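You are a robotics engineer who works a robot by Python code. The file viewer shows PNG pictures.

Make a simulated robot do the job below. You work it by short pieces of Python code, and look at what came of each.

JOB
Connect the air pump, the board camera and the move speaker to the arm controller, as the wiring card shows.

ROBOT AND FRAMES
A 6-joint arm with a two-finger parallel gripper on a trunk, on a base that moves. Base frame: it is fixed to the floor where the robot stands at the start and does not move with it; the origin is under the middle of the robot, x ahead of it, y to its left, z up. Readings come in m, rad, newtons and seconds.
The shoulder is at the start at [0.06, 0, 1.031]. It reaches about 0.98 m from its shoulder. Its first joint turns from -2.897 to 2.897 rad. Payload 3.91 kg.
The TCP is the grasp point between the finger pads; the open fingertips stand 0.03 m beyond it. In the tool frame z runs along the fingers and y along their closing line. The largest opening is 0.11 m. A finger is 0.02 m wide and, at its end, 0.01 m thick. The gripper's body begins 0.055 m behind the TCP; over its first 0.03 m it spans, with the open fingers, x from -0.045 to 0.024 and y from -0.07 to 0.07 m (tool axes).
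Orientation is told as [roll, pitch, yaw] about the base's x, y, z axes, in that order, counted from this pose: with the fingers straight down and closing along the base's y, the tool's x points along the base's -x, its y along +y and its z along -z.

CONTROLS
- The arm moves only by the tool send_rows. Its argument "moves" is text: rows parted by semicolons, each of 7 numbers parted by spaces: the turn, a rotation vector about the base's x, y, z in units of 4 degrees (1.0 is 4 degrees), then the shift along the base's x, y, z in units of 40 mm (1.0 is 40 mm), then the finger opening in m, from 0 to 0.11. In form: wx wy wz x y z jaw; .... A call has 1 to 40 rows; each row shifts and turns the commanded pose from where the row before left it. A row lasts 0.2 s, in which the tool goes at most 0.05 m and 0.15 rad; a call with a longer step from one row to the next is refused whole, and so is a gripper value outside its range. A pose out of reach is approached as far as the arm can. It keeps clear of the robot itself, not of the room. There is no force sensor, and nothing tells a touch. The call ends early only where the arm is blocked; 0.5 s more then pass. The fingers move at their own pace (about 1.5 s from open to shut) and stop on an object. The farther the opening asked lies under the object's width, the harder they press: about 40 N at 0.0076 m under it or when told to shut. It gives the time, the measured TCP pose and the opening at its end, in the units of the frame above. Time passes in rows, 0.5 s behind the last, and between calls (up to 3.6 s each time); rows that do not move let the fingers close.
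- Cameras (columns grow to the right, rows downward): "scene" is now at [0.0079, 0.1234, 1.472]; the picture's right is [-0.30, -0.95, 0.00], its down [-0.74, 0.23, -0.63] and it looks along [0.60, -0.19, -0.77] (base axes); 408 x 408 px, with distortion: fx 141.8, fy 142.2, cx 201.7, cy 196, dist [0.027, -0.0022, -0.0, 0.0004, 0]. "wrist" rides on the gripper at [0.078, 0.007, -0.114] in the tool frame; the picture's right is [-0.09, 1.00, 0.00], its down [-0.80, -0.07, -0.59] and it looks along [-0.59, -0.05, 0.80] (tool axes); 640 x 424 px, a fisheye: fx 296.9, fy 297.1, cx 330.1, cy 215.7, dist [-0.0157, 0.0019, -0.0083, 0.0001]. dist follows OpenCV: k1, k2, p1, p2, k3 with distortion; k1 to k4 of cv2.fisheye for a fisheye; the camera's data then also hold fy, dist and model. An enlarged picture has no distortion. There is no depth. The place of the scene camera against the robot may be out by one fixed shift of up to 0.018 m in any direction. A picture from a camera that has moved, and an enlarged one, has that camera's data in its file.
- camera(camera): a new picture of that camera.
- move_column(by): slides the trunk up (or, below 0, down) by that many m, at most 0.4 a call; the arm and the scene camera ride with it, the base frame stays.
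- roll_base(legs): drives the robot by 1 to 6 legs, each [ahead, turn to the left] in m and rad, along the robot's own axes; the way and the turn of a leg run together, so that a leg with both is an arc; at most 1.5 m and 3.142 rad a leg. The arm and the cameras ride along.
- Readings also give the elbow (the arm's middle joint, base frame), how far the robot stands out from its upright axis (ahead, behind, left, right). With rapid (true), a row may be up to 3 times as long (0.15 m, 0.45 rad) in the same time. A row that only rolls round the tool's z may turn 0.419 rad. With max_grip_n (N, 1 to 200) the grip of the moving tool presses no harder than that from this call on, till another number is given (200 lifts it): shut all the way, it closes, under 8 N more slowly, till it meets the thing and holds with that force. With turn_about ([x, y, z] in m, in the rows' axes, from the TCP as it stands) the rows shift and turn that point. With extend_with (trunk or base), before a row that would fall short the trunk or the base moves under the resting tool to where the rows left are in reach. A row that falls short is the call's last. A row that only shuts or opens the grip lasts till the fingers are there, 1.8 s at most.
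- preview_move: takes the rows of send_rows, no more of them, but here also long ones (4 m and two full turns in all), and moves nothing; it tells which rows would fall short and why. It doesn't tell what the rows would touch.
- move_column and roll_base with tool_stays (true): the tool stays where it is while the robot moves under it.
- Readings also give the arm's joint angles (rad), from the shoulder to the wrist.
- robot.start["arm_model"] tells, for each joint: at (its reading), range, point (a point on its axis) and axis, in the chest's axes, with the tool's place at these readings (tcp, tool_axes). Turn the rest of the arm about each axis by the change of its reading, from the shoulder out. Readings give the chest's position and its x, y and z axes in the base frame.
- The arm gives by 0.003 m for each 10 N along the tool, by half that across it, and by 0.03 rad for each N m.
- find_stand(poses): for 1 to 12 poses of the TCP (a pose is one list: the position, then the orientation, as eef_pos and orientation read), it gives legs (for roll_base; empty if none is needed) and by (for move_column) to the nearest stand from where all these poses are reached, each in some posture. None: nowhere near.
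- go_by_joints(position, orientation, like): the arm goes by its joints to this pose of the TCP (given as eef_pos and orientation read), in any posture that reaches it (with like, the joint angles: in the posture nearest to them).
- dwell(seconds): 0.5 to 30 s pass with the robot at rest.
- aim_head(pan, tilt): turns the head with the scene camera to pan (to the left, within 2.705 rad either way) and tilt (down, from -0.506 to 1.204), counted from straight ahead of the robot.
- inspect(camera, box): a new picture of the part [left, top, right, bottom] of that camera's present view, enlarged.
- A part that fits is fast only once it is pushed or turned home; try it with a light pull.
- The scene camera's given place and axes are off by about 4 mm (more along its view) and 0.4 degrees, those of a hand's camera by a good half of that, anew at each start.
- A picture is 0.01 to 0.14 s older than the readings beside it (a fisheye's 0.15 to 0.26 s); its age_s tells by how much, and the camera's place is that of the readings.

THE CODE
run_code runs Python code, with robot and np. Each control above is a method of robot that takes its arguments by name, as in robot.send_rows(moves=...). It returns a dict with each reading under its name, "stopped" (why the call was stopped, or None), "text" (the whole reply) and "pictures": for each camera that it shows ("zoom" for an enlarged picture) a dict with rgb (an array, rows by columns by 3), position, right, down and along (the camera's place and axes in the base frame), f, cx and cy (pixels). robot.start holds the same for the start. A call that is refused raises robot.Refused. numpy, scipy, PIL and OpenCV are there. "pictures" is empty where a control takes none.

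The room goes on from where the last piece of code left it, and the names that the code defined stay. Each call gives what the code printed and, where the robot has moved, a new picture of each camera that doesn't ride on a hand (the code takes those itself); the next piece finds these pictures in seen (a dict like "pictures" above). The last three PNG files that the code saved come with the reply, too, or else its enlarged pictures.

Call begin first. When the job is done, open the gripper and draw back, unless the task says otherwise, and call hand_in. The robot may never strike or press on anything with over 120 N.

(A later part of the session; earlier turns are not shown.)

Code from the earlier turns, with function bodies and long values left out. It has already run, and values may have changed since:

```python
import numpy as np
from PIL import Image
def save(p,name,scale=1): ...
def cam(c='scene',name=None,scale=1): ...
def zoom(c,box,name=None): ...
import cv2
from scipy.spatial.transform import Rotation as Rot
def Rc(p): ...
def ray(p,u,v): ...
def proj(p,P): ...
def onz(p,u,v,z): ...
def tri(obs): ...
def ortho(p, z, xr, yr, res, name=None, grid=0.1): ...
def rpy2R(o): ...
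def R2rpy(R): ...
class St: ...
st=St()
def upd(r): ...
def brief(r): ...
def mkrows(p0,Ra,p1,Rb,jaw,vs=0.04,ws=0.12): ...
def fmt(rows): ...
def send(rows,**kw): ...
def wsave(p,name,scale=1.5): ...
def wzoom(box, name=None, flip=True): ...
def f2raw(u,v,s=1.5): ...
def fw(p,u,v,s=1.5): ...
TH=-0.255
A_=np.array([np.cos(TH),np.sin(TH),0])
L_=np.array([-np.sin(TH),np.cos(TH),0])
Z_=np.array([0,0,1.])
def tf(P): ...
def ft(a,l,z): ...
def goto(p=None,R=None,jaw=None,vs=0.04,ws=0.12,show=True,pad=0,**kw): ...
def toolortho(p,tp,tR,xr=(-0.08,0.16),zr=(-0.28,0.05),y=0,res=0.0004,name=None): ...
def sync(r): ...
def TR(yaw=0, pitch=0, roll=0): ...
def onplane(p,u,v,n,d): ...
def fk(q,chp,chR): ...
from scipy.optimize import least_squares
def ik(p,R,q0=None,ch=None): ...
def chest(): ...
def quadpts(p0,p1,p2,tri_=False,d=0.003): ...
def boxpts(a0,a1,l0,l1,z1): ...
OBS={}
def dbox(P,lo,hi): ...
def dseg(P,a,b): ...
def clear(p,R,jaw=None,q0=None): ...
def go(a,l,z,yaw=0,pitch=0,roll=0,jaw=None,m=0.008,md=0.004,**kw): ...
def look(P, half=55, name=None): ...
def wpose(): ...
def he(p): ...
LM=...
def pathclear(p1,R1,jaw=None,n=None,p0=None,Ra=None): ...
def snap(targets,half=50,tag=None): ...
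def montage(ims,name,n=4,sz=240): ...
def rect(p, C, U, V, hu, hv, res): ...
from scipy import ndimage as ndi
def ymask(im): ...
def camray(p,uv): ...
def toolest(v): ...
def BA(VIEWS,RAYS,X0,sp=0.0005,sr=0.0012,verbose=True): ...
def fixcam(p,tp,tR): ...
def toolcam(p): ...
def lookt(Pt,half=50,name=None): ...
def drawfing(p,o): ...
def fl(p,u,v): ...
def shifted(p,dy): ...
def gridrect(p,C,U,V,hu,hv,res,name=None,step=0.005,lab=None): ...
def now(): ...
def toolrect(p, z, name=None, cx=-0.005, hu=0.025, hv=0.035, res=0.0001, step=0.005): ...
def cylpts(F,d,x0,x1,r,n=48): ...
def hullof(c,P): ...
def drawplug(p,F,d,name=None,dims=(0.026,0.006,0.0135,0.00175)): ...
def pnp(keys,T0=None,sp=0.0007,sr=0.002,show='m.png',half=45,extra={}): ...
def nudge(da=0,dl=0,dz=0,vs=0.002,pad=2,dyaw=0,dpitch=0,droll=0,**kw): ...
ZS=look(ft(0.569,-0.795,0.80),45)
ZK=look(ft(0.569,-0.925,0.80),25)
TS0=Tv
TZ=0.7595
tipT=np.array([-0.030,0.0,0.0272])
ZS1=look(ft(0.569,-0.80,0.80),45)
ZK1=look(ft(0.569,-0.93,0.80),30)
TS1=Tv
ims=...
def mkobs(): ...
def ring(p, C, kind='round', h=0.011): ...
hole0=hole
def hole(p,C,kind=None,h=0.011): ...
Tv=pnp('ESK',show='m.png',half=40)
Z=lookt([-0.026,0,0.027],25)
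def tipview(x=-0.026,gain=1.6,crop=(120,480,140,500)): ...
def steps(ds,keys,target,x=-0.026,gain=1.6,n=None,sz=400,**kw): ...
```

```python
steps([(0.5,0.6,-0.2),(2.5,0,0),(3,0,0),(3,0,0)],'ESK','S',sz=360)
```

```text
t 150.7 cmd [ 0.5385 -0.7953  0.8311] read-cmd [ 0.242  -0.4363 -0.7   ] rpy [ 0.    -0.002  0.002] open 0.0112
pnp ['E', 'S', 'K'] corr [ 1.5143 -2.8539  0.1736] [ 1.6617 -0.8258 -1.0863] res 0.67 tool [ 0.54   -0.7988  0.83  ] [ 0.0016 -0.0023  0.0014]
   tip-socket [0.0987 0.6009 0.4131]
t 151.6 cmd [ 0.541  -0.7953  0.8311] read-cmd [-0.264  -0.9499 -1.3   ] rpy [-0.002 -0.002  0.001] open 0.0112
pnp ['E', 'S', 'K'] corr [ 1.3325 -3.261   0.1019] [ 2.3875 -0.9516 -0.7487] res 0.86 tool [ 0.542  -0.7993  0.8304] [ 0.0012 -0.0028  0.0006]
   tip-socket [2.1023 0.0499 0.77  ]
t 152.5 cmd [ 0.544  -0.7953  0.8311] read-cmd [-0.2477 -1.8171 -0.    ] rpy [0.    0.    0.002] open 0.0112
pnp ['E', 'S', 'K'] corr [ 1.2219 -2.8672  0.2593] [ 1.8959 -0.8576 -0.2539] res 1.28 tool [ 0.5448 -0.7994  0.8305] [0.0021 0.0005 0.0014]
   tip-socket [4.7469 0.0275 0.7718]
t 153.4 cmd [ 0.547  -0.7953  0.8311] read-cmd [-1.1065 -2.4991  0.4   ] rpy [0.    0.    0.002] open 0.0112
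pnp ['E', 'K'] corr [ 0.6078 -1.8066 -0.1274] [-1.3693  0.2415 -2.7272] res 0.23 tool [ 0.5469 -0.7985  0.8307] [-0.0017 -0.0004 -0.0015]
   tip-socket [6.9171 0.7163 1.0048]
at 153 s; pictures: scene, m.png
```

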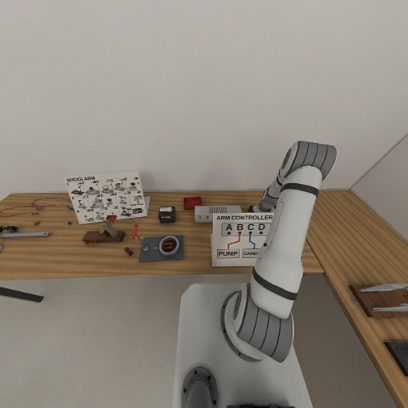

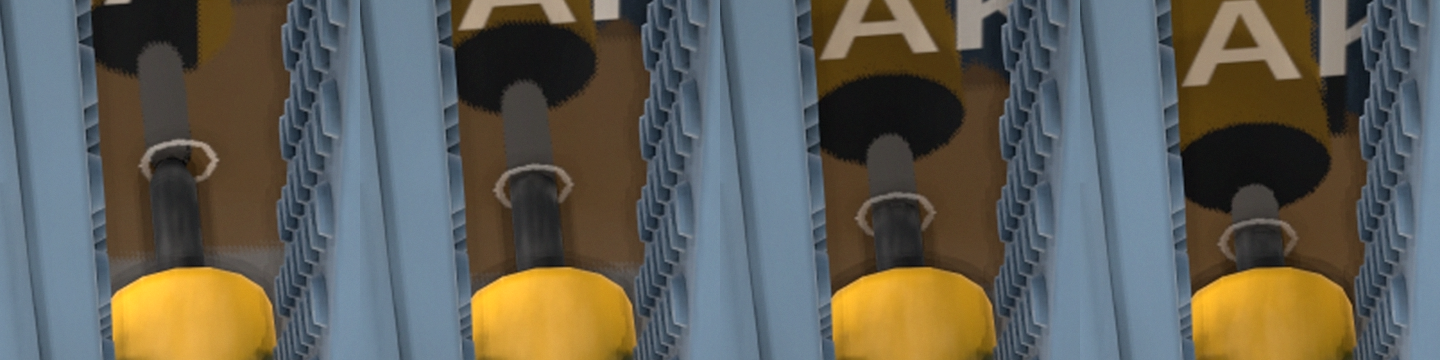

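```python
steps([(4,0,-0.2),(3,0,0),(2.5,0,0),(1.5,0,0)],'EK','S',x=-0.016,sz=360)
```

```text
t 154.5 cmd [ 0.551  -0.7953  0.8309] read-cmd [-3.8063 -1.5401 -0.1   ] rpy [ 0.     0.008 -0.001] open 0.0112
pnp ['E', 'K'] corr [ 1.1478 -2.0348  0.2414] [-1.7375  0.1418 -2.8456] res 0.25 tool [ 0.5489 -0.7984  0.8308] [-0.0014  0.0066 -0.0026]
   tip-socket [8.7212 0.7948 0.9238]
t 155.4 cmd [ 0.554  -0.7953  0.8309] read-cmd [-3.3901 -1.1663  0.2   ] rpy [-0.001  0.005 -0.002] open 0.0112
pnp ['E', 'K'] corr [ 0.9564 -1.9469 -0.0922] [-1.4435  0.1677 -3.1549] res 0.26 tool [ 0.5521 -0.7982  0.8308] [-0.0037  0.0044 -0.0044]
   tip-socket [11.9663  0.8399  1.014 ]
t 156.3 cmd [ 0.5565 -0.7953  0.8309] read-cmd [-3.736  -0.7081 -0.9   ] rpy [0.    0.005 0.   ] open 0.0112
pnp ['E', 'K'] corr [ 0.8261 -2.2075  0.7486] [-2.0295  0.2379 -2.4556] res 0.25 tool [ 0.5542 -0.7985  0.8307] [-0.0013  0.0053 -0.0021]
   tip-socket [14.0599  0.7472  0.8583]
t 157.0 cmd [ 0.558  -0.7953  0.8309] read-cmd [-5.1645 -0.5861 -0.9   ] rpy [-0.001  0.009 -0.001] open 0.0112
pnp ['E', 'K'] corr [ 1.428  -1.4947  0.3476] [-1.3701 -0.0238 -2.1421] res 0.21 tool [ 0.5543 -0.7984  0.8308] [-0.002   0.0082 -0.0036]
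   tip-socket [14.0601  0.7286  0.8867]
at 157 s; pictures: scene, m.png
```

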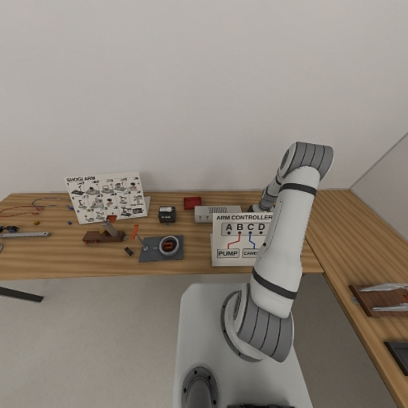

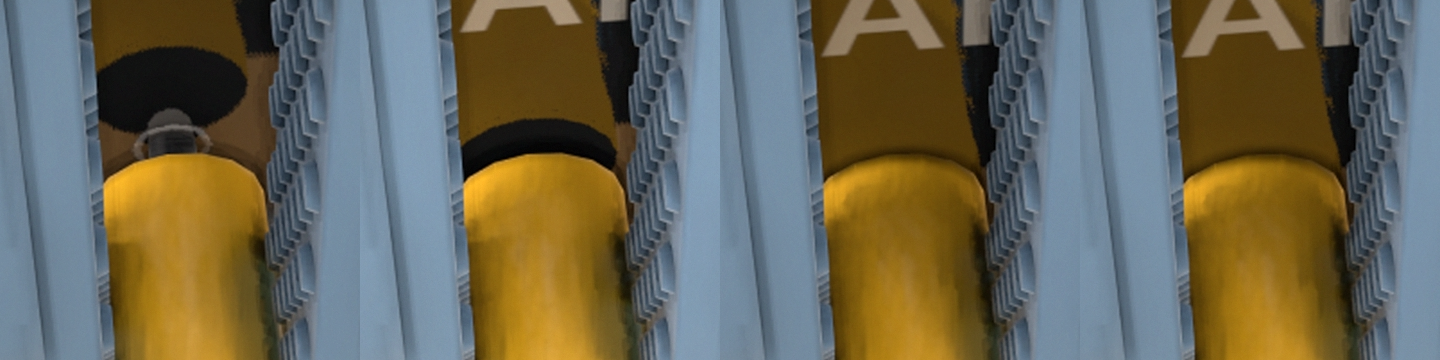

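```python
steps([(-6,0,0)],'EK','S',x=-0.016,sz=360)
nudge(1.5); goto(jaw=0.028,pad=1)
go(0.548,-0.7953,0.852,0.004,vs=0.008,pad=2,m=0.006,md=0.003)
Tv=pnp('EK',show=None); wsave(st.raw,'w.png')
```

```text
t 158.1 cmd [ 0.552  -0.7953  0.8309] read-cmd [ 0.6167 -0.5398 -1.1   ] rpy [-0.004 -0.002  0.   ] open 0.0112
pnp ['E', 'K'] corr [ 1.148  -2.0956 -0.1778] [-1.6551  0.1891 -3.3299] res 0.3 tool [ 0.5539 -0.7981  0.8307] [-0.0051 -0.0022 -0.0036]
   tip-socket [13.9952  0.9208  1.0446]
t 158.8 cmd [ 0.5535 -0.7953  0.8309] read-cmd [-0.8833 -0.5398 -1.    ] rpy [-0.004  0.     0.   ] open 0.0112
t 159.8 pos [0.3362, -0.9103, 0.8304] rpy [-0.002, -0.001, -0.246] open 0.0278 q [0.41, 0.831, 0.0, 1.824, -0.005, 0.485, -0.429] stopped None
t 160.9 at [ 0.5481 -0.7964  0.8508] rpy [-0.002 -0.001  0.009] open 0.0278 {'card': ('cam', 0.014), 'dev': ('fing', 0.006), 'parts': ('body', 0.401)}
pnp ['E', 'K'] corr [ 1.6343 -1.7972 -0.012 ] [-1.7286 -0.2104 -2.9131] res 0.29 tool [ 0.5495 -0.7971  0.8512] [-0.0035 -0.0016  0.006 ]
at 161 s; pictures: scene, m.png, w.png
```

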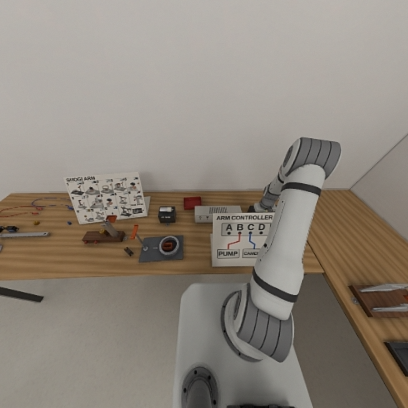

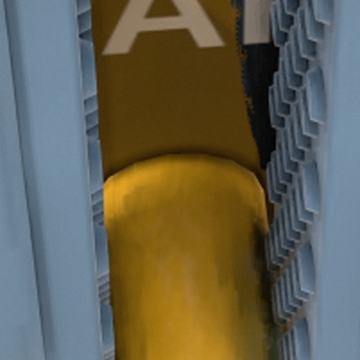

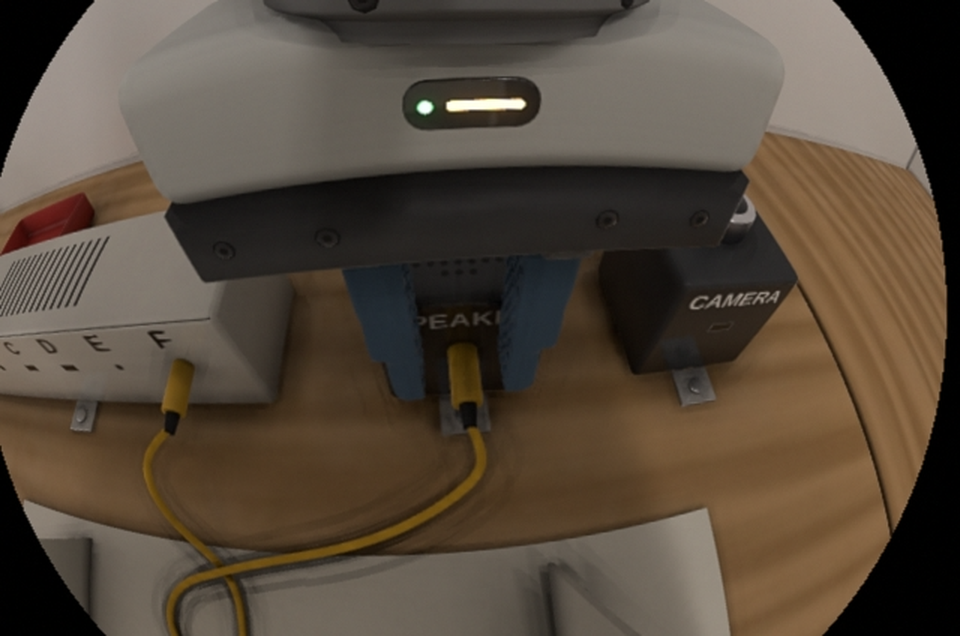

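```python
goto(jaw=0.012)
go(0.542,-0.80,0.85,-0.6,vs=0.01,ws=0.1)
go(0.54,-0.96,0.85,-0.6,vs=0.02)
go(0.53,-0.97,0.85,0.0,vs=0.02,ws=0.1,pad=2)
goto(jaw=0.06,pad=1)
now(); wsave(st.raw,'w.png'); V1=fixcam(st.raw,*st.T)
ZK2=look(LM['K'],30,'z.png')
go(0.53,-0.99,1.10,0.0,vs=0.03,pad=2)
now(); wsave(st.raw,'w2.png'); V2=fixcam(st.raw,*st.T)
```

```text
t 161.7 pos [0.3295, -0.9089, 0.8507] rpy [-0.002, -0.001, -0.246] open 0.0118 q [0.414, 0.78, 0.0, 1.854, -0.003, 0.508, -0.435] stopped None
t 163.6 at [ 0.5436 -0.7996  0.8478] rpy [-0.004 -0.001 -0.602] open 0.0118 {'card': ('cam', 0.014), 'dev': ('fing', 0.008), 'parts': ('body', 0.407)}
t 165.9 at [ 0.5388 -0.9591  0.8462] rpy [-0.002 -0.001 -0.598] open 0.0118 {'card': ('cam', 0.02), 'dev': ('fing', 0.008), 'parts': ('body', 0.416)}
t 167.5 at [ 0.5306 -0.969   0.8482] rpy [-0.001  0.002  0.005] open 0.0118 {'card': ('cam', 0.014), 'dev': ('fing', 0.01), 'parts': ('upper', 0.424)}
t 168.7 pos [0.2693, -1.0721, 0.8482] rpy [-0.001, 0.002, -0.25] open 0.0596 q [0.693, 0.915, 0.0, 1.548, -0.003, 0.681, -0.71] stopped None
t 171.1 at [ 0.5305 -0.9909  1.0993] rpy [-0.001  0.002  0.004] open 0.0596 {'card': ('cam', 0.025), 'dev': ('fing', 0.027), 'parts': ('upper', 0.424)}
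at 171 s; pictures: scene, w.png, z.png, w2.png
```

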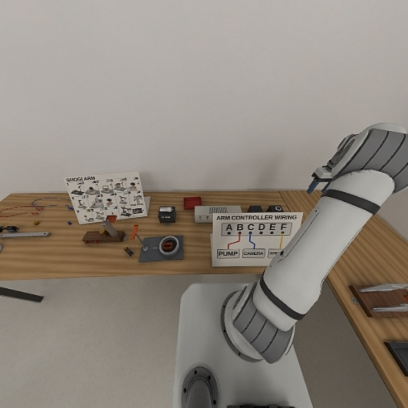

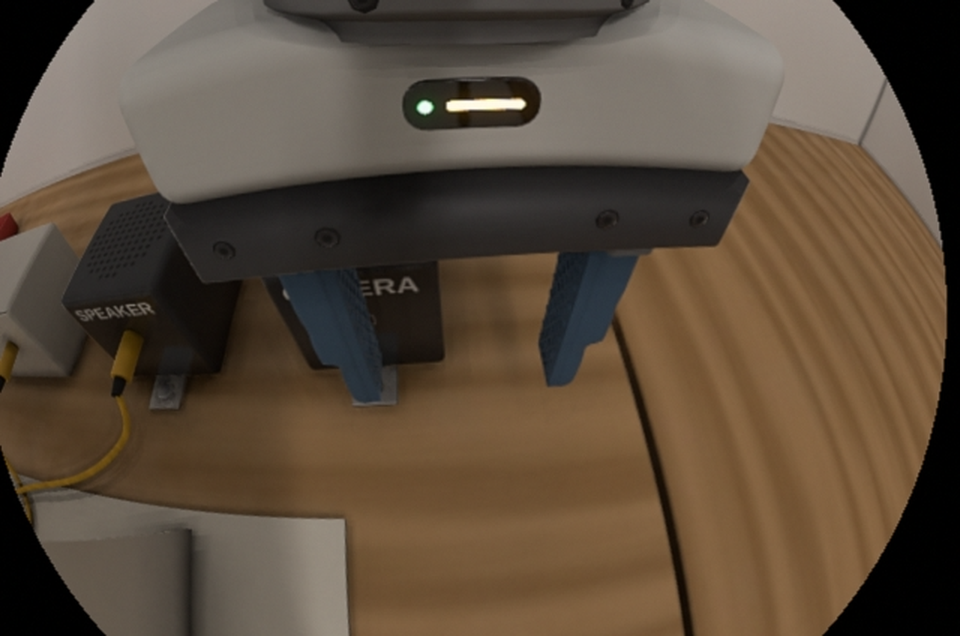

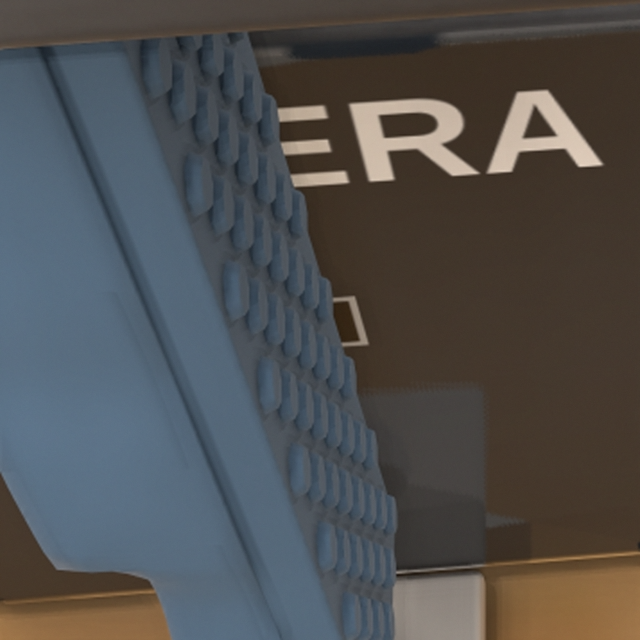

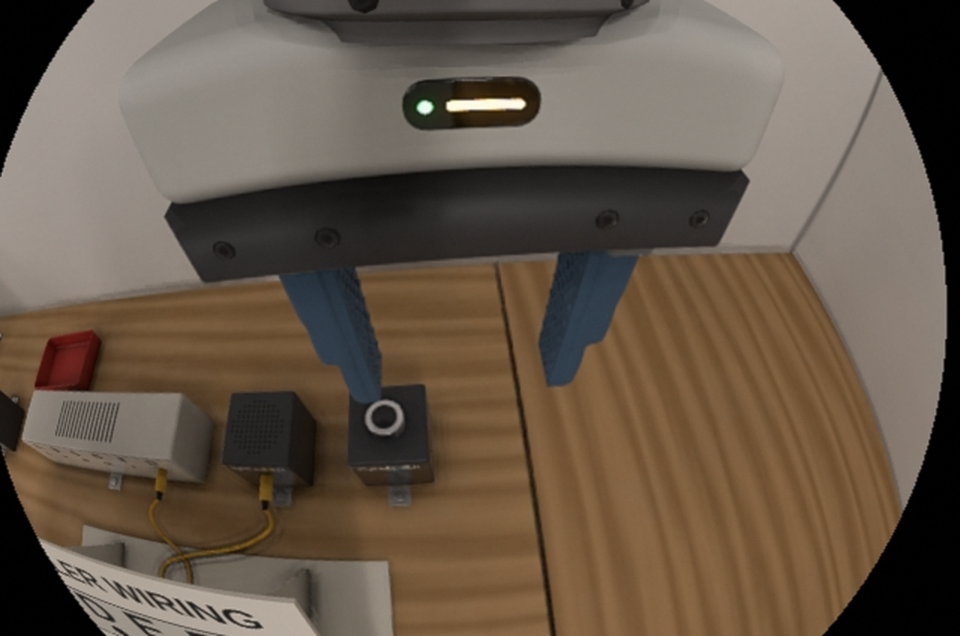

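```python
go(0.50,-0.90,1.25,0,vs=0.04)
go(0.45,-0.58,1.30,0,vs=0.04)
def base():
    x,y,h=st.r['robot x, y, heading']; t=tf([x,y,0]); return t[0],t[1],h-TH
print(base())
STAND_W=base()
a0,l0,h0=base()
r=sync(robot.roll_base(legs=[[0,np.pi/2-h0],[0.54-l0,0],[0,-np.pi/2]])); print(r['stopped'],base())
robot.aim_head(pan=0,tilt=0.9)
S4=cam('scene','s.png',2)
```

```text
t 172.5 at [ 0.5008 -0.9015  1.2459] rpy [-0.005  0.     0.003] open 0.0596 {'card': ('fing', 0.086), 'dev': ('fing', 0.204), 'parts': ('upper', 0.424)}
t 174.7 at [ 0.4499 -0.5795  1.2995] rpy [-0.007  0.001  0.002] open 0.0596 {'card': ('fing', 0.194), 'dev': ('fing', 0.357), 'parts': ('upper', 0.424)}
(np.float64(0.0119519544528405), np.float64(-0.5778716386748508), -0.01200000000000001)
None (np.float64(-0.0011980628314885683), np.float64(0.5818116659585401), 0.038000000000000006)
at 192 s; pictures: scene, s.png
```

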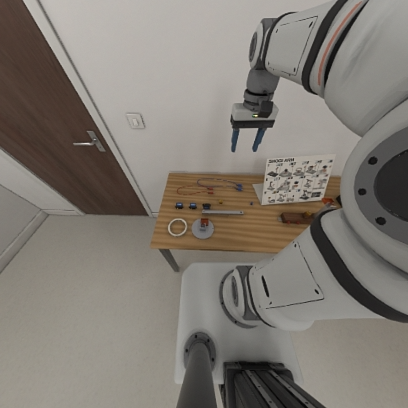

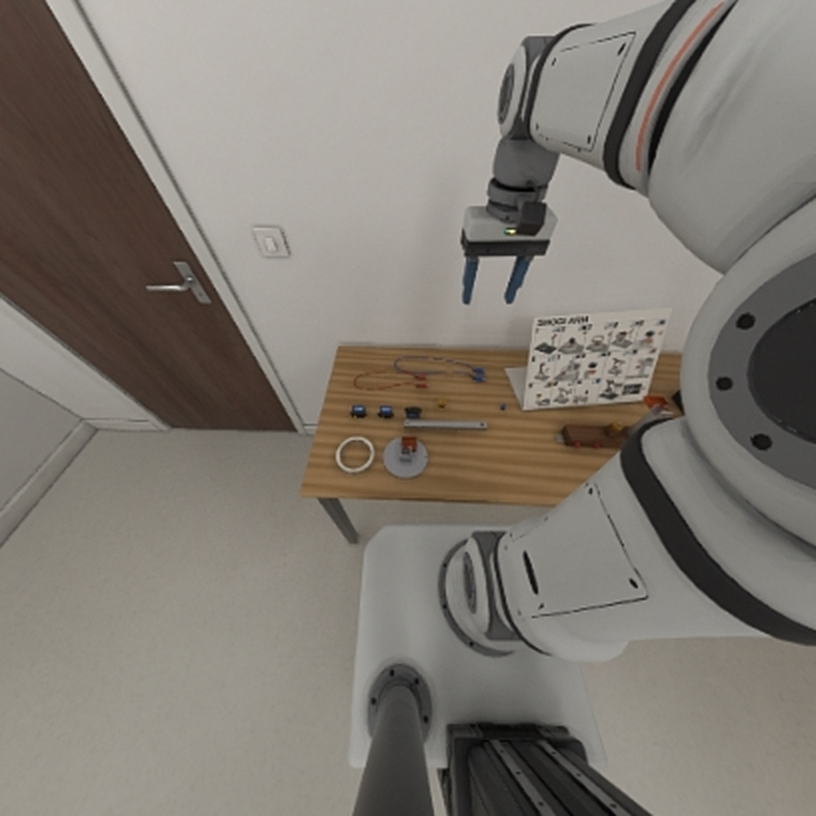

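```python
r=sync(robot.roll_base(legs=[[0.12,0]])); print(r['stopped'],base(),tf(st.p))
OBS['parts']=np.vstack([OBS['parts'],quadpts((0.56,-0.1,TZ),(0.74,-0.1,1.04),(0.56,0.36,TZ),d=0.008),boxpts(0.56,0.78,-0.1,0.36,TZ+0.01)[::4]])
go(0.66,0.56,1.05,-np.pi/2,pad=2,jaw=0.11)
now(); wsave(st.raw,'w.png'); V3=fixcam(st.raw,*st.T)
gridrect(V3,ft(0.62,0.60,TZ),-L_,A_,0.4,0.25,0.001,'g.png',step=0.05);
```

```text
None (np.float64(0.11974594947361061), np.float64(0.5832662750276785), 0.026999999999999996) [0.5529 0.6011 1.3   ]
t 196.6 at [0.6607 0.5605 1.0502] rpy [-0.003  0.005 -1.567] open 0.1102 {'card': ('body', 1.021), 'dev': ('body', 0.711), 'parts': ('body', 0.176)}
at 197 s; pictures: scene, w.png, g.png
```

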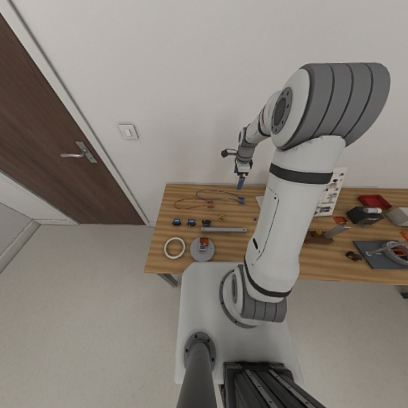

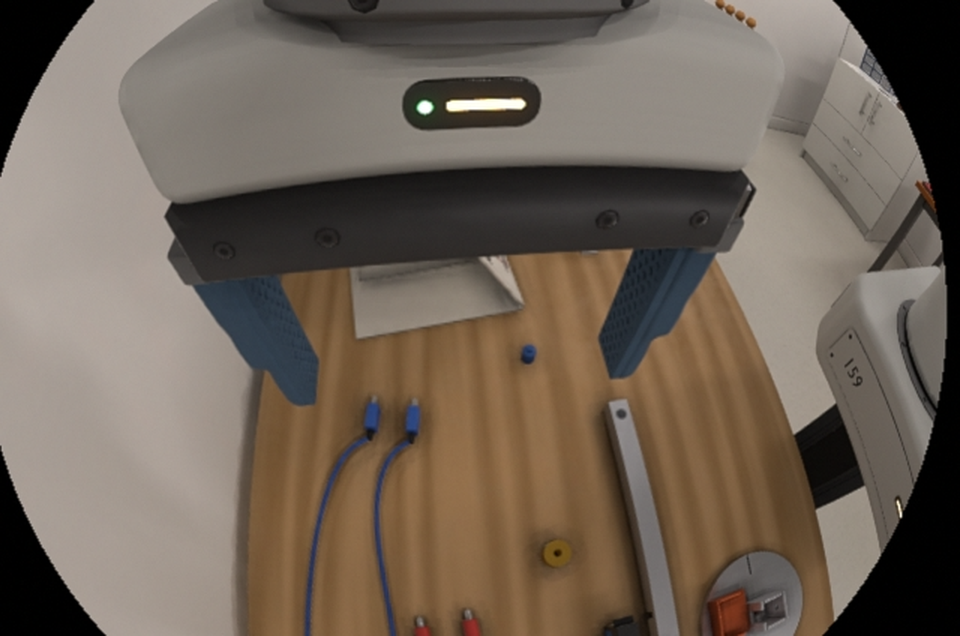

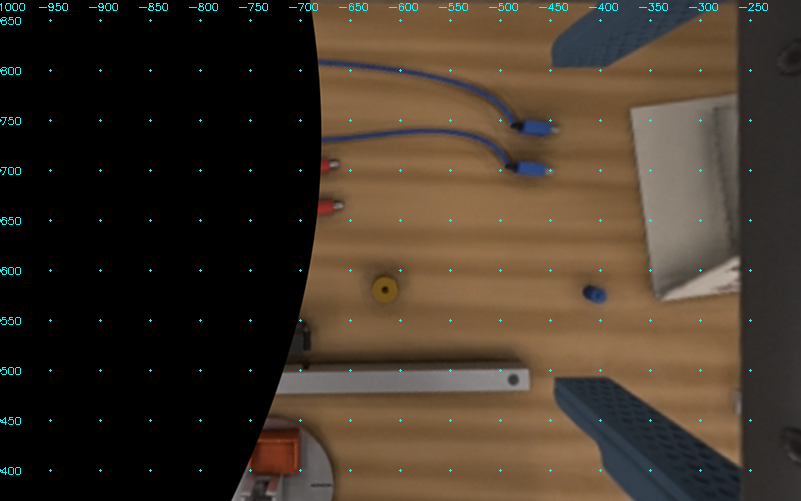

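```python
OBS['parts']=np.vstack([OBS['parts'],quadpts((0.57,0.37,TZ),(0.72,0.38,1.04),(0.57,0.30,TZ),d=0.008)])
BV=[]
for ps in [(0.72,0.485,0.86,-np.pi/2,0),(0.70,0.49,0.87,-0.3,0),(0.70,0.475,0.87,0.5,0)]:
    go(*ps,pad=3,jaw=0.08); T_=now(); p=look(ft(0.722,0.463,0.765),55); BV.append(fixcam(p,*T_))
montage([p['rgb'][::-1,::-1] for p in BV],'m.png',3,520)
ims=[gridrect(p,ft(0.722,0.465,0.765),-L_,A_,0.03,0.035,0.00012) for p in BV]; Image.fromarray(np.hstack(ims)).save('g.png')
```

```text
t 198.7 at [0.7206 0.4853 0.8598] rpy [-0.003  0.005 -1.567] open 0.0796 {'card': ('wrist', 0.952), 'dev': ('body', 0.601), 'parts': ('wrist', 0.051)}
t 201.5 at [0.7006 0.4905 0.8689] rpy [-0.001  0.002 -0.298] open 0.0796 {'card': ('body', 0.931), 'dev': ('body', 0.573), 'parts': ('body', 0.033)}
t 203.6 at [0.7022 0.4749 0.8689] rpy [0.001 0.006 0.499] open 0.0796 {'card': ('cam', 0.917), 'dev': ('body', 0.561), 'parts': ('body', 0.023)}
at 204 s; pictures: scene, m.png, g.png
```

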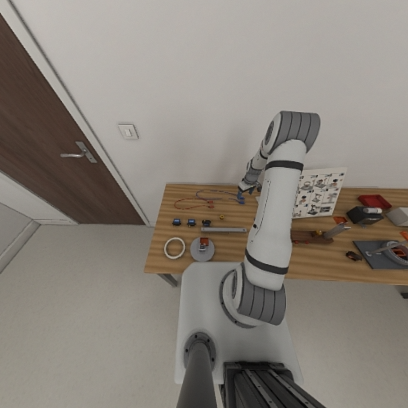

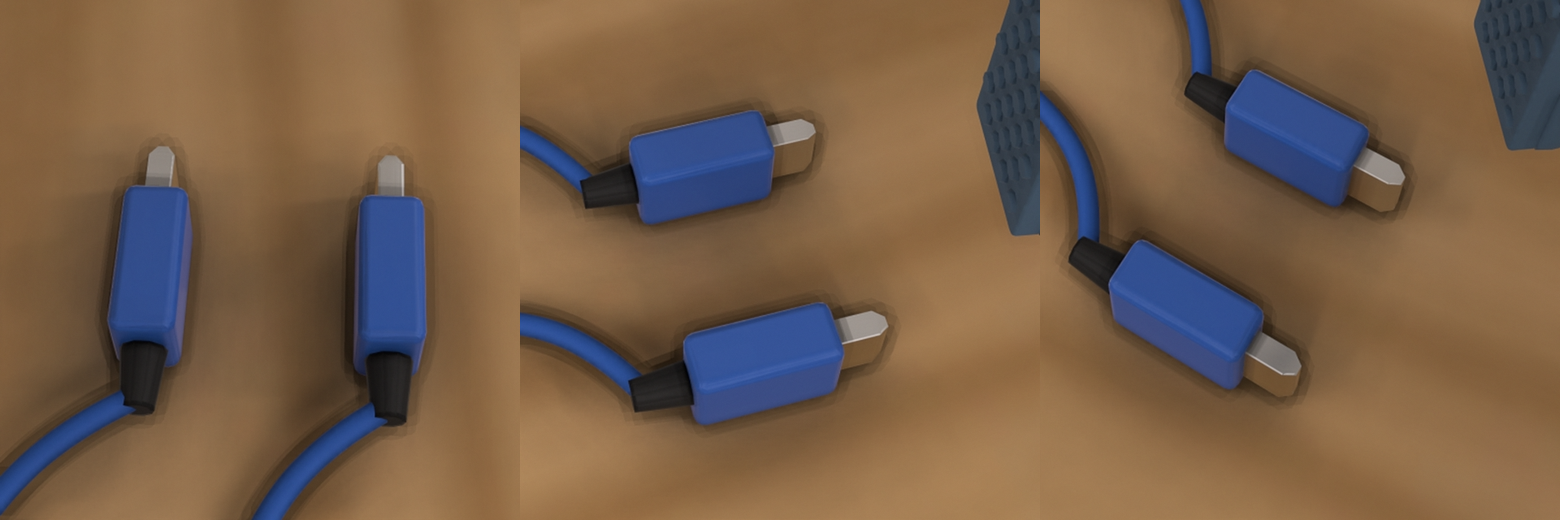

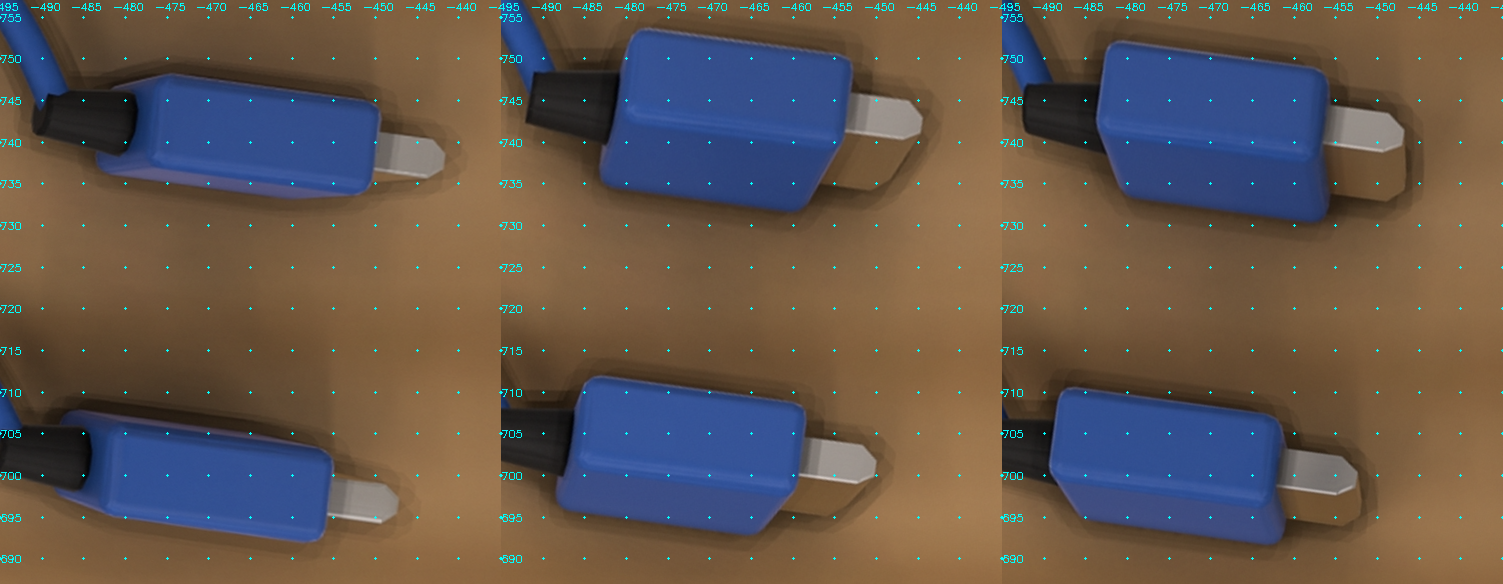

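```python
def bmask(im):
    f=cv2.GaussianBlur(im,(0,0),0.8).astype(float); return (f[...,2]-f[...,0])/(f.sum(2)+1)
def boxP(C,R,dx,dy,dz,r=0.0015):
    # rounded box sample points; x along the plug
    pts=[]; dirs=np.array([[np.cos(a)*np.cos(b),np.sin(a)*np.cos(b),np.sin(b)] for a in np.linspace(0,np.pi/2,4) for b in np.linspace(0,np.pi/2,4)])
    for s in [(i,j,k) for i in(1,-1) for j in(1,-1) for k in(1,-1)]:
        s=np.array(s); pts.append((np.array([dx,dy,dz])/2-r+r*dirs)*s)
    return np.vstack(pts)@R.T+C
def sdist(hull,pts):
    h=hull.astype(float); e=np.roll(h,-1,0)-h; n=np.stack([e[:,1],-e[:,0]],1); ln=np.linalg.norm(n,axis=1); k=ln>1e-6; n=n[k]/ln[k,None]; h=h[k]
    if ((h.mean(0)-h)*n).sum(1).mean()>0: n=-n
    return ((pts[:,None]-h[None])*n[None]).sum(2).max(1)
def hull64(c,P):
    uv=proj(c,P); i=cv2.convexHull(uv.astype(np.float32),returnPoints=False)[:,0]; return uv[i]
def edgepts(p,C,maskf,thr,k=35):
    m=maskf(p['rgb'])>thr; core=cv2.morphologyEx(m.astype(np.uint8),cv2.MORPH_OPEN,cv2.getStructuringElement(cv2.MORPH_ELLIPSE,(k,k)))>0
    lab,n=ndi.label(core); u,v=proj(p,C); j=min(range(1,n+1),key=lambda j:np.hypot(*(np.array(ndi.center_of_mass(lab==j))-[v,u])))
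    m=m&ndi.binary_dilation(lab==j,iterations=k//4)
    cs,_=cv2.findContours(m.astype(np.uint8),cv2.RETR_EXTERNAL,cv2.CHAIN_APPROX_NONE); c=max(cs,key=len)
    hl=cv2.convexHull(c)[:,0]; pts=c[:,0].astype(float); return pts[sdist(hl,pts)>-1.5]
C0=ft(0.701,0.472,0.769)
E=[edgepts(p,C0,bmask,0.08) for p in BV]
def f(x):
    C=ft(*x[:3]); R=Rot.from_euler('z',TH+x[3]).as_matrix(); P=boxP(C,R,*x[4:7]); r=[]
    for i,(p,e) in enumerate(zip(BV,E)):
        c=dict(p); c['position']=p['position']+x[7+3*i:10+3*i]; r.append(sdist(hull64(c,P),e)+0.5); r.append(x[7+3*i:10+3*i]/0.0005*5)
    return np.concatenate(r)
s=least_squares(f,np.r_[0.701,0.472,0.769,-1.7,0.026,0.011,0.018,np.zeros(9)],x_scale=0.001,loss='soft_l1'); print(s.x,np.abs(s.fun).mean()); xb=s.x.copy()
```

```text
[ 0.7004  0.4742  0.768  -1.7064  0.0256  0.0105  0.0185  0.      0.0001  0.     -0.0007 -0.0002  0.0001  0.0007  0.     -0.0003] 0.5472148321831999
at 204 s; pictures: none, as the robot has not moved
```

```python
TZ=0.759
yb=xb[3]+np.pi/2; nb=np.array([np.cos(yb),np.sin(yb)]); c=xb[:2]+0.0205*nb
go(c[0],c[1],0.85,yb,jaw=0.004,pad=1)
go(c[0],c[1],0.815,yb,vs=0.012,pad=3)
T_=now(); print(tf(T_[0])); Z=lookt([0.005,0,0.04],60,'z.png')
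toolrect(Z,T_[0][2]-0.777,'g.png',cx=0.0,hv=0.04);
```

```text
t 205.2 at [0.7237 0.4698 0.8498] rpy [-0.001  0.002 -0.137] open 0.0046 {'card': ('cam', 0.917), 'dev': ('body', 0.557), 'parts': ('body', 0.02)}
t 206.5 at [0.7236 0.4709 0.8141] rpy [-0.001  0.001 -0.134] open 0.0046 {'card': ('body', 0.921), 'dev': ('body', 0.559), 'parts': ('body', 0.024)}
[0.7233 0.4712 0.8138]
at 207 s; pictures: scene, z.png, g.png
```

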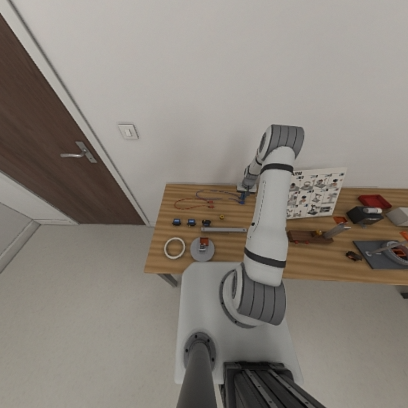

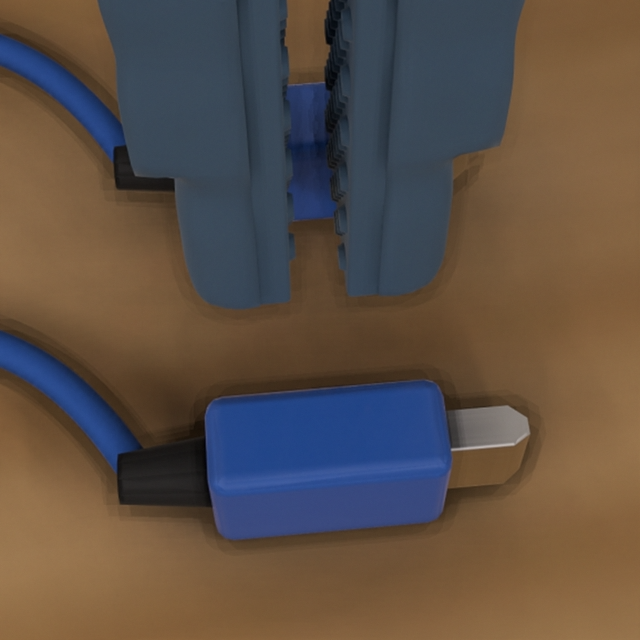

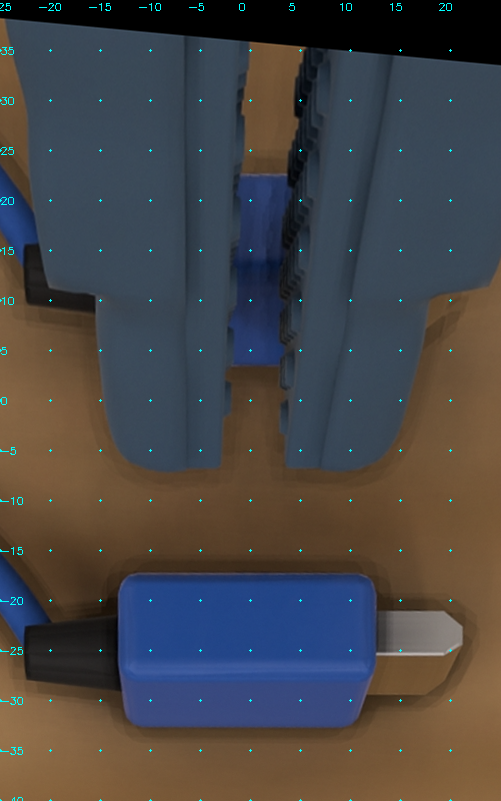

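```python
nudge(-3*nb[0],-3*nb[1],0,pad=1); nudge(0,0,-10.5,vs=0.004,pad=1)
ims=[lookt([0.015,0,0.04],60)['rgb'][::-1,::-1]]
for d,dz in ((4.5,0),(4,2.2),(4,1.2),(4,0.2),(4,-0.5)):
    nudge(-d*nb[0],-d*nb[1],dz,vs=0.0025,pad=0); ims.append(lookt([0.015,0,0.04],60)['rgb'][::-1,::-1])
montage(ims,'m.png',3,400)
```

```text
t 207.2 cmd [0.7177 0.4718 0.815 ] read-cmd [ 1.7955 -0.2462 -1.5   ] rpy [-0.001  0.001 -0.134] open 0.0046
t 208.1 cmd [0.7177 0.4718 0.8045] read-cmd [ 2.477  -0.4819 -0.7   ] rpy [-0.001  0.001 -0.134] open 0.0046
t 208.8 cmd [0.7133 0.4724 0.8045] read-cmd [ 4.1129 -0.1727 -1.7   ] rpy [-0.001 -0.001 -0.134] open 0.0046
t 209.5 cmd [0.7093 0.4729 0.8067] read-cmd [ 1.7616  0.1205 -1.7   ] rpy [-0.001 -0.001 -0.134] open 0.0046
t 210.2 cmd [0.7053 0.4735 0.8079] read-cmd [ 2.6412 -0.0874 -0.9   ] rpy [-0.001 -0.001 -0.134] open 0.0046
t 211.0 cmd [0.7014 0.474  0.8081] read-cmd [2.343 1.051 0.4  ] rpy [-0.001 -0.001 -0.134] open 0.0046
t 211.8 cmd [0.6974 0.4746 0.8076] read-cmd [ 2.2884 -0.3305 -0.2   ] rpy [-0.001 -0.001 -0.134] open 0.0046
at 212 s; pictures: scene, m.png
```

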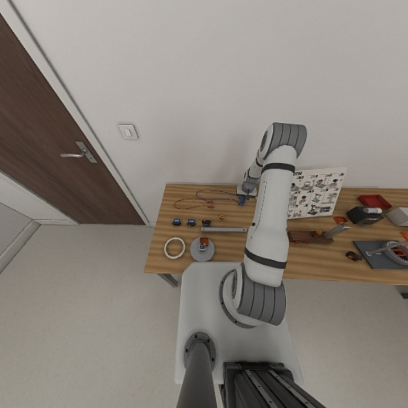

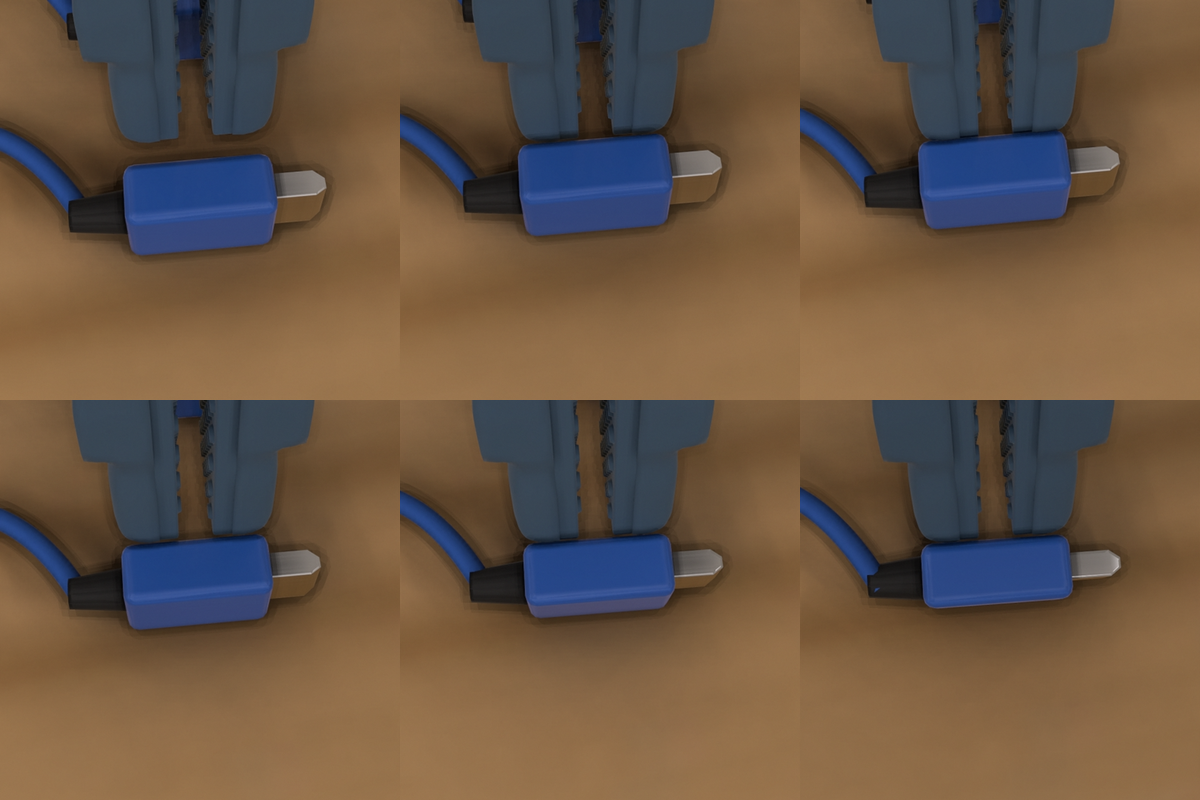

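```python
ims=[]
for d,dz in ((3,0),(3,-0.7),(3,-1)):
    nudge(-d*nb[0],-d*nb[1],dz,vs=0.0025,pad=1); ims.append(lookt([0.015,0,0.04],60)['rgb'][::-1,::-1])
montage(ims,'m.png',3,400)
```

```text
t 212.7 cmd [0.6944 0.475  0.8076] read-cmd [ 0.6711 -0.1758  0.2   ] rpy [-0.001  0.001 -0.134] open 0.0046
t 213.5 cmd [0.6915 0.4754 0.8069] read-cmd [ 2.5497 -0.3499 -0.3   ] rpy [-0.001  0.001 -0.134] open 0.0046
t 214.2 cmd [0.6885 0.4758 0.8059] read-cmd [1.4502 1.3866 0.9   ] rpy [-0.001 -0.001 -0.134] open 0.0046
at 214 s; pictures: scene, m.png
```

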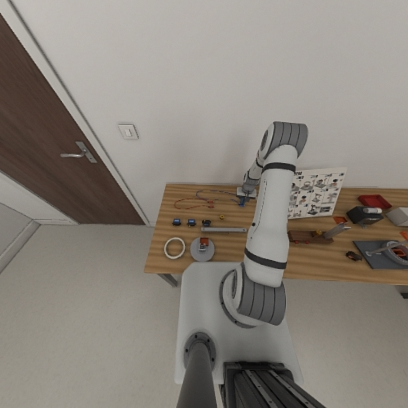

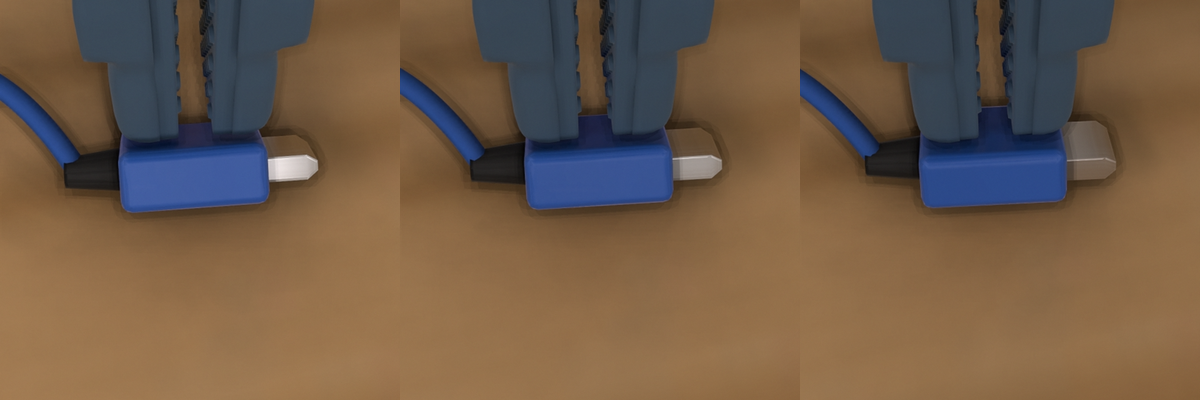

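```python
ims=[]
for d,dz in ((2,-2),(1,-2.3),(0,3),(0,8),(0,15)):
    nudge(-d*nb[0],-d*nb[1],dz,vs=0.0025,pad=2); ims.append(lookt([0.01,0,0.04],60)['rgb'][::-1,::-1])
montage(ims,'m.png',3,400)
```

```text
t 215.1 cmd [0.6865 0.476  0.8039] read-cmd [ 2.5733 -0.3478 -0.9   ] rpy [-0.001  0.001 -0.134] open 0.0046
t 216.0 cmd [0.6855 0.4762 0.8016] read-cmd [ 1.7971 -0.8403 -1.4   ] rpy [-0.001 -0.001 -0.134] open 0.0046
t 216.9 cmd [0.6855 0.4762 0.8046] read-cmd [ 2.1759  0.0852 -0.4   ] rpy [-0.001  0.001 -0.134] open 0.0046
t 218.2 cmd [0.6855 0.4762 0.8126] read-cmd [ 1.3724  0.3925 -2.2   ] rpy [-0.001  0.001 -0.134] open 0.0046
t 219.9 cmd [0.6855 0.4762 0.8276] read-cmd [ 1.6838  0.7837 -0.5   ] rpy [-0.001  0.001 -0.134] open 0.0046
at 220 s; pictures: scene, m.png
```

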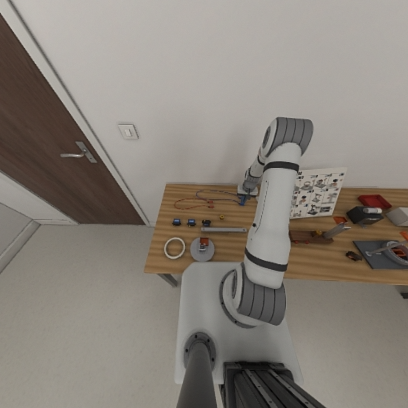

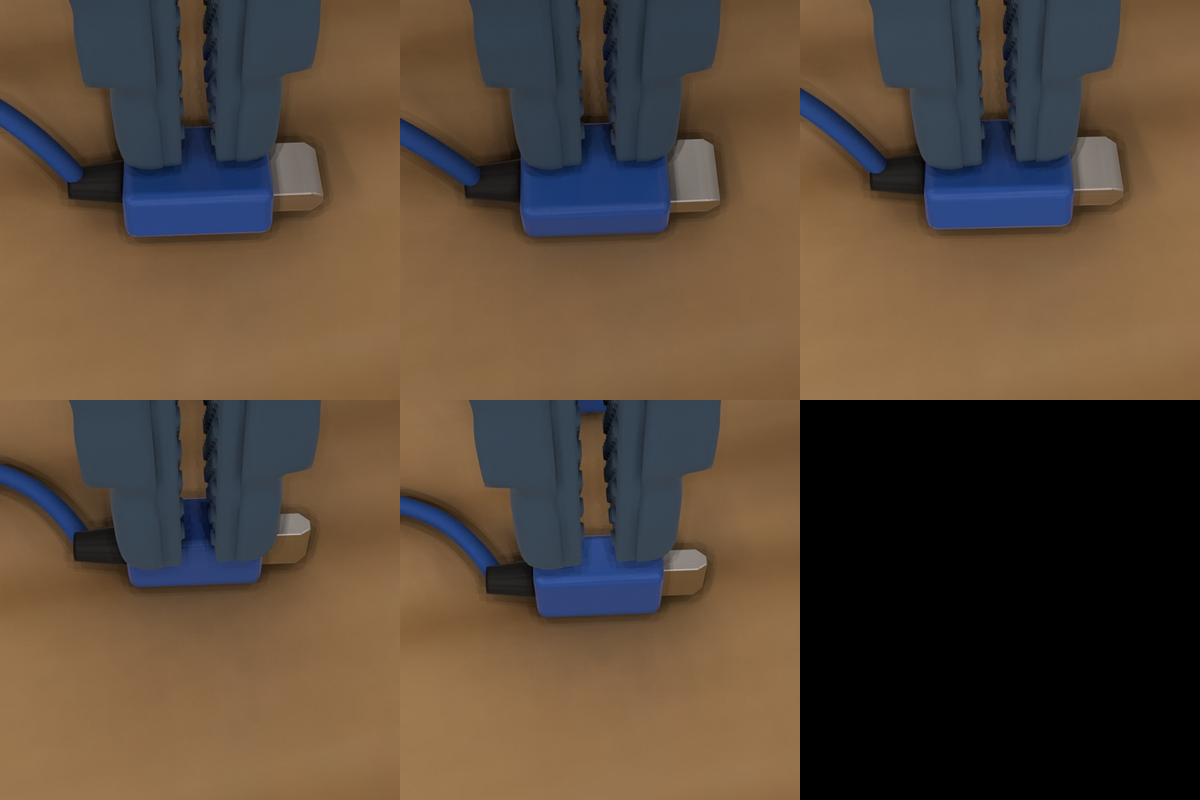

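```python
BD=np.array([0.0258,0.0107,0.0186])
def fitbox(cams,x0,free=(0,1,3),k=35):
    # x: a,l,z,yaw,pitch,roll (roll 0 = on edge)
    E=[edgepts(p,ft(*x0[:3]),bmask,0.08,k) for p in cams]; free=list(free)
    def mk(x):
        y=np.array(x0,float); y[free]=x; return y
    def pts(y): return boxP(ft(*y[:3]),Rot.from_euler('xyz',[y[5],y[4],TH+y[3]]).as_matrix(),*BD)
    s=least_squares(lambda x:np.concatenate([sdist(hull64(p,pts(mk(x))),e)+0.5 for p,e in zip(cams,E)]),np.array(x0,float)[free],x_scale=[0.001 if i<3 else 0.05 for i in free],loss='cauchy')
    y=mk(s.x); ims=[]
    for p in cams:
        im=p['rgb'].copy(); cv2.polylines(im,[np.int32(hull64(p,pts(y))*16)],True,(255,255,0),1,cv2.LINE_AA,4); ims.append(im[::-1,::-1])
    print('box',y,'res',np.median(np.abs(s.fun)).round(2)); return y,ims
go(0.69,0.478,0.86,-0.135,pad=0)
go(0.69,0.478,0.85,-1.706,jaw=0.05,pad=3)
T_=now(); p=fixcam(look(ft(0.693,0.475,0.768),55),*T_); print('act-cmd',tf(T_[0]-st.cp))
y,ims=fitbox([p],[0.693,0.475,0.768,-1.706,0,0]); montage(ims,'m.png',1,640); wsave(st.raw,'w.png')
```

```text
t 220.6 at [0.6917 0.4792 0.8601] rpy [-0.001 -0.001 -0.136] open 0.0046 {'card': ('body', 0.919), 'dev': ('body', 0.56), 'parts': ('body', 0.025)}
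t 224.0 at [0.692  0.4787 0.8488] rpy [-0.006  0.003 -1.708] open 0.0503 {'card': ('body', 0.918), 'dev': ('body', 0.56), 'parts': ('body', 0.022)}
act-cmd [ 0.0019  0.0012 -0.0008]
code56:12: RuntimeWarning: Mean of empty slice.
  if ((h.mean(0)-h)*n).sum(1).mean()>0: n=-n
numpy/_core/_methods.py:136: RuntimeWarning: invalid value encountered in divide
  ret = um.true_divide(
numpy/_core/_methods.py:144: RuntimeWarning: invalid value encountered in scalar divide
  ret = ret.dtype.type(ret / rcount)
Traceback (most recent call last):
  File "code61", line 17, in <module>
    y,ims=fitbox([p],[0.693,0.475,0.768,-1.706,0,0]); montage(ims,'m.png',1,640); wsave(st.raw,'w.png')
          ~~~~~~^^^^^^^^^^^^^^^^^^^^^^^^^^^^^^^^^^^^
  File "code61", line 9, in fitbox
    s=least_squares(lambda x:np.concatenate([sdist(hull64(p,pts(mk(x))),e)+0.5 for p,e in zip(cams,E)]),np.array(x0,float)[free],x_scale=[0.001 if i<3 else 0.05 for i in free],loss='cauchy')
  File "code61", line 9, in <lambda>
    s=least_squares(lambda x:np.concatenate([sdist(hull64(p,pts(mk(x))),e)+0.5 for p,e in zip(cams,E)]),np.array(x0,float)[free],x_scale=[0.001 if i<3 else 0.05 for i in free],loss='cauchy')
                                             ~~~~~^^^^^^^^^^^^^^^^^^^^^^^^
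  File "code56", line 13, in sdist
    return ((pts[:,None]-h[None])*n[None]).sum(2).max(1)
           ~~~~~~~~~~~~~~~~~~~~~~~~~~~~~~~~~~~~~~~~~~^^^
ValueError: zero-size array to reduction operation maximum which has no identity
at 224 s; pictures: scene, 498_zoom.png
```

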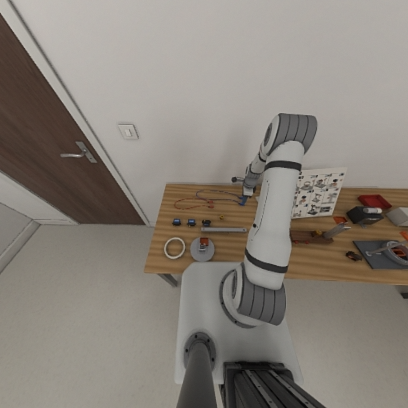

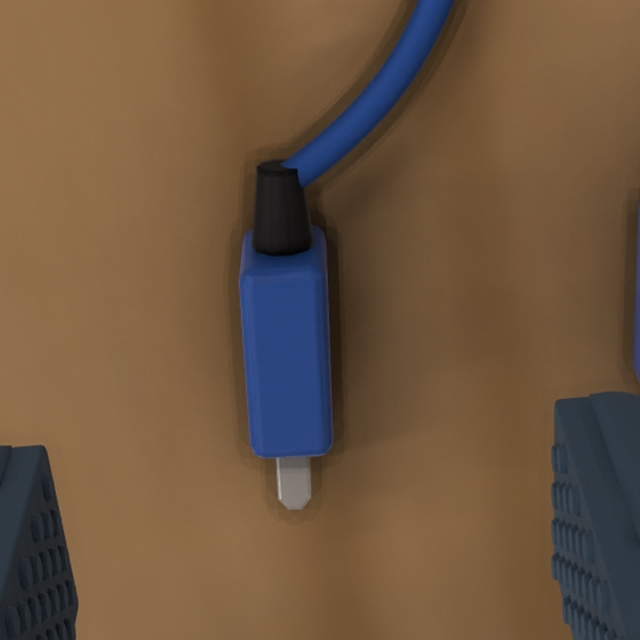

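```python
def fitbox(cams,x0,free=(0,1,3),k=35):
    E=[edgepts(p,ft(*x0[:3]),bmask,0.08,k) for p in cams]; free=list(free); sc=np.array([0.001 if i<3 else 0.05 for i in free])
    def mk(x):
        y=np.array(x0,float); y[free]+=x*sc; return y
    def pts(y): return boxP(ft(*y[:3]),Rot.from_euler('xyz',[y[5],y[4],TH+y[3]]).as_matrix(),*BD)
    f=lambda x:np.concatenate([sdist(hull64(p,pts(mk(x))),e)+0.5 for p,e in zip(cams,E)])
    s=least_squares(f,np.zeros(len(free)),loss='soft_l1',diff_step=None); s=least_squares(f,s.x,loss='cauchy')
    y=mk(s.x); ims=[]
    for p in cams:
        im=p['rgb'].copy(); cv2.polylines(im,[np.int32(hull64(p,pts(y))*16)],True,(255,255,0),1,cv2.LINE_AA,4); ims.append(im[::-1,::-1])
    print('box',y,'res',np.median(np.abs(s.fun)).round(2)); return y,ims
y,ims=fitbox([p],[0.693,0.475,0.768,-1.706,0,0]); montage(ims,'m.png',1,640); wsave(st.raw,'w.png')
```

```text
box [ 0.6888  0.477   0.768  -1.7499  0.      0.    ] res 0.46
at 224 s; pictures: m.png, w.png
```

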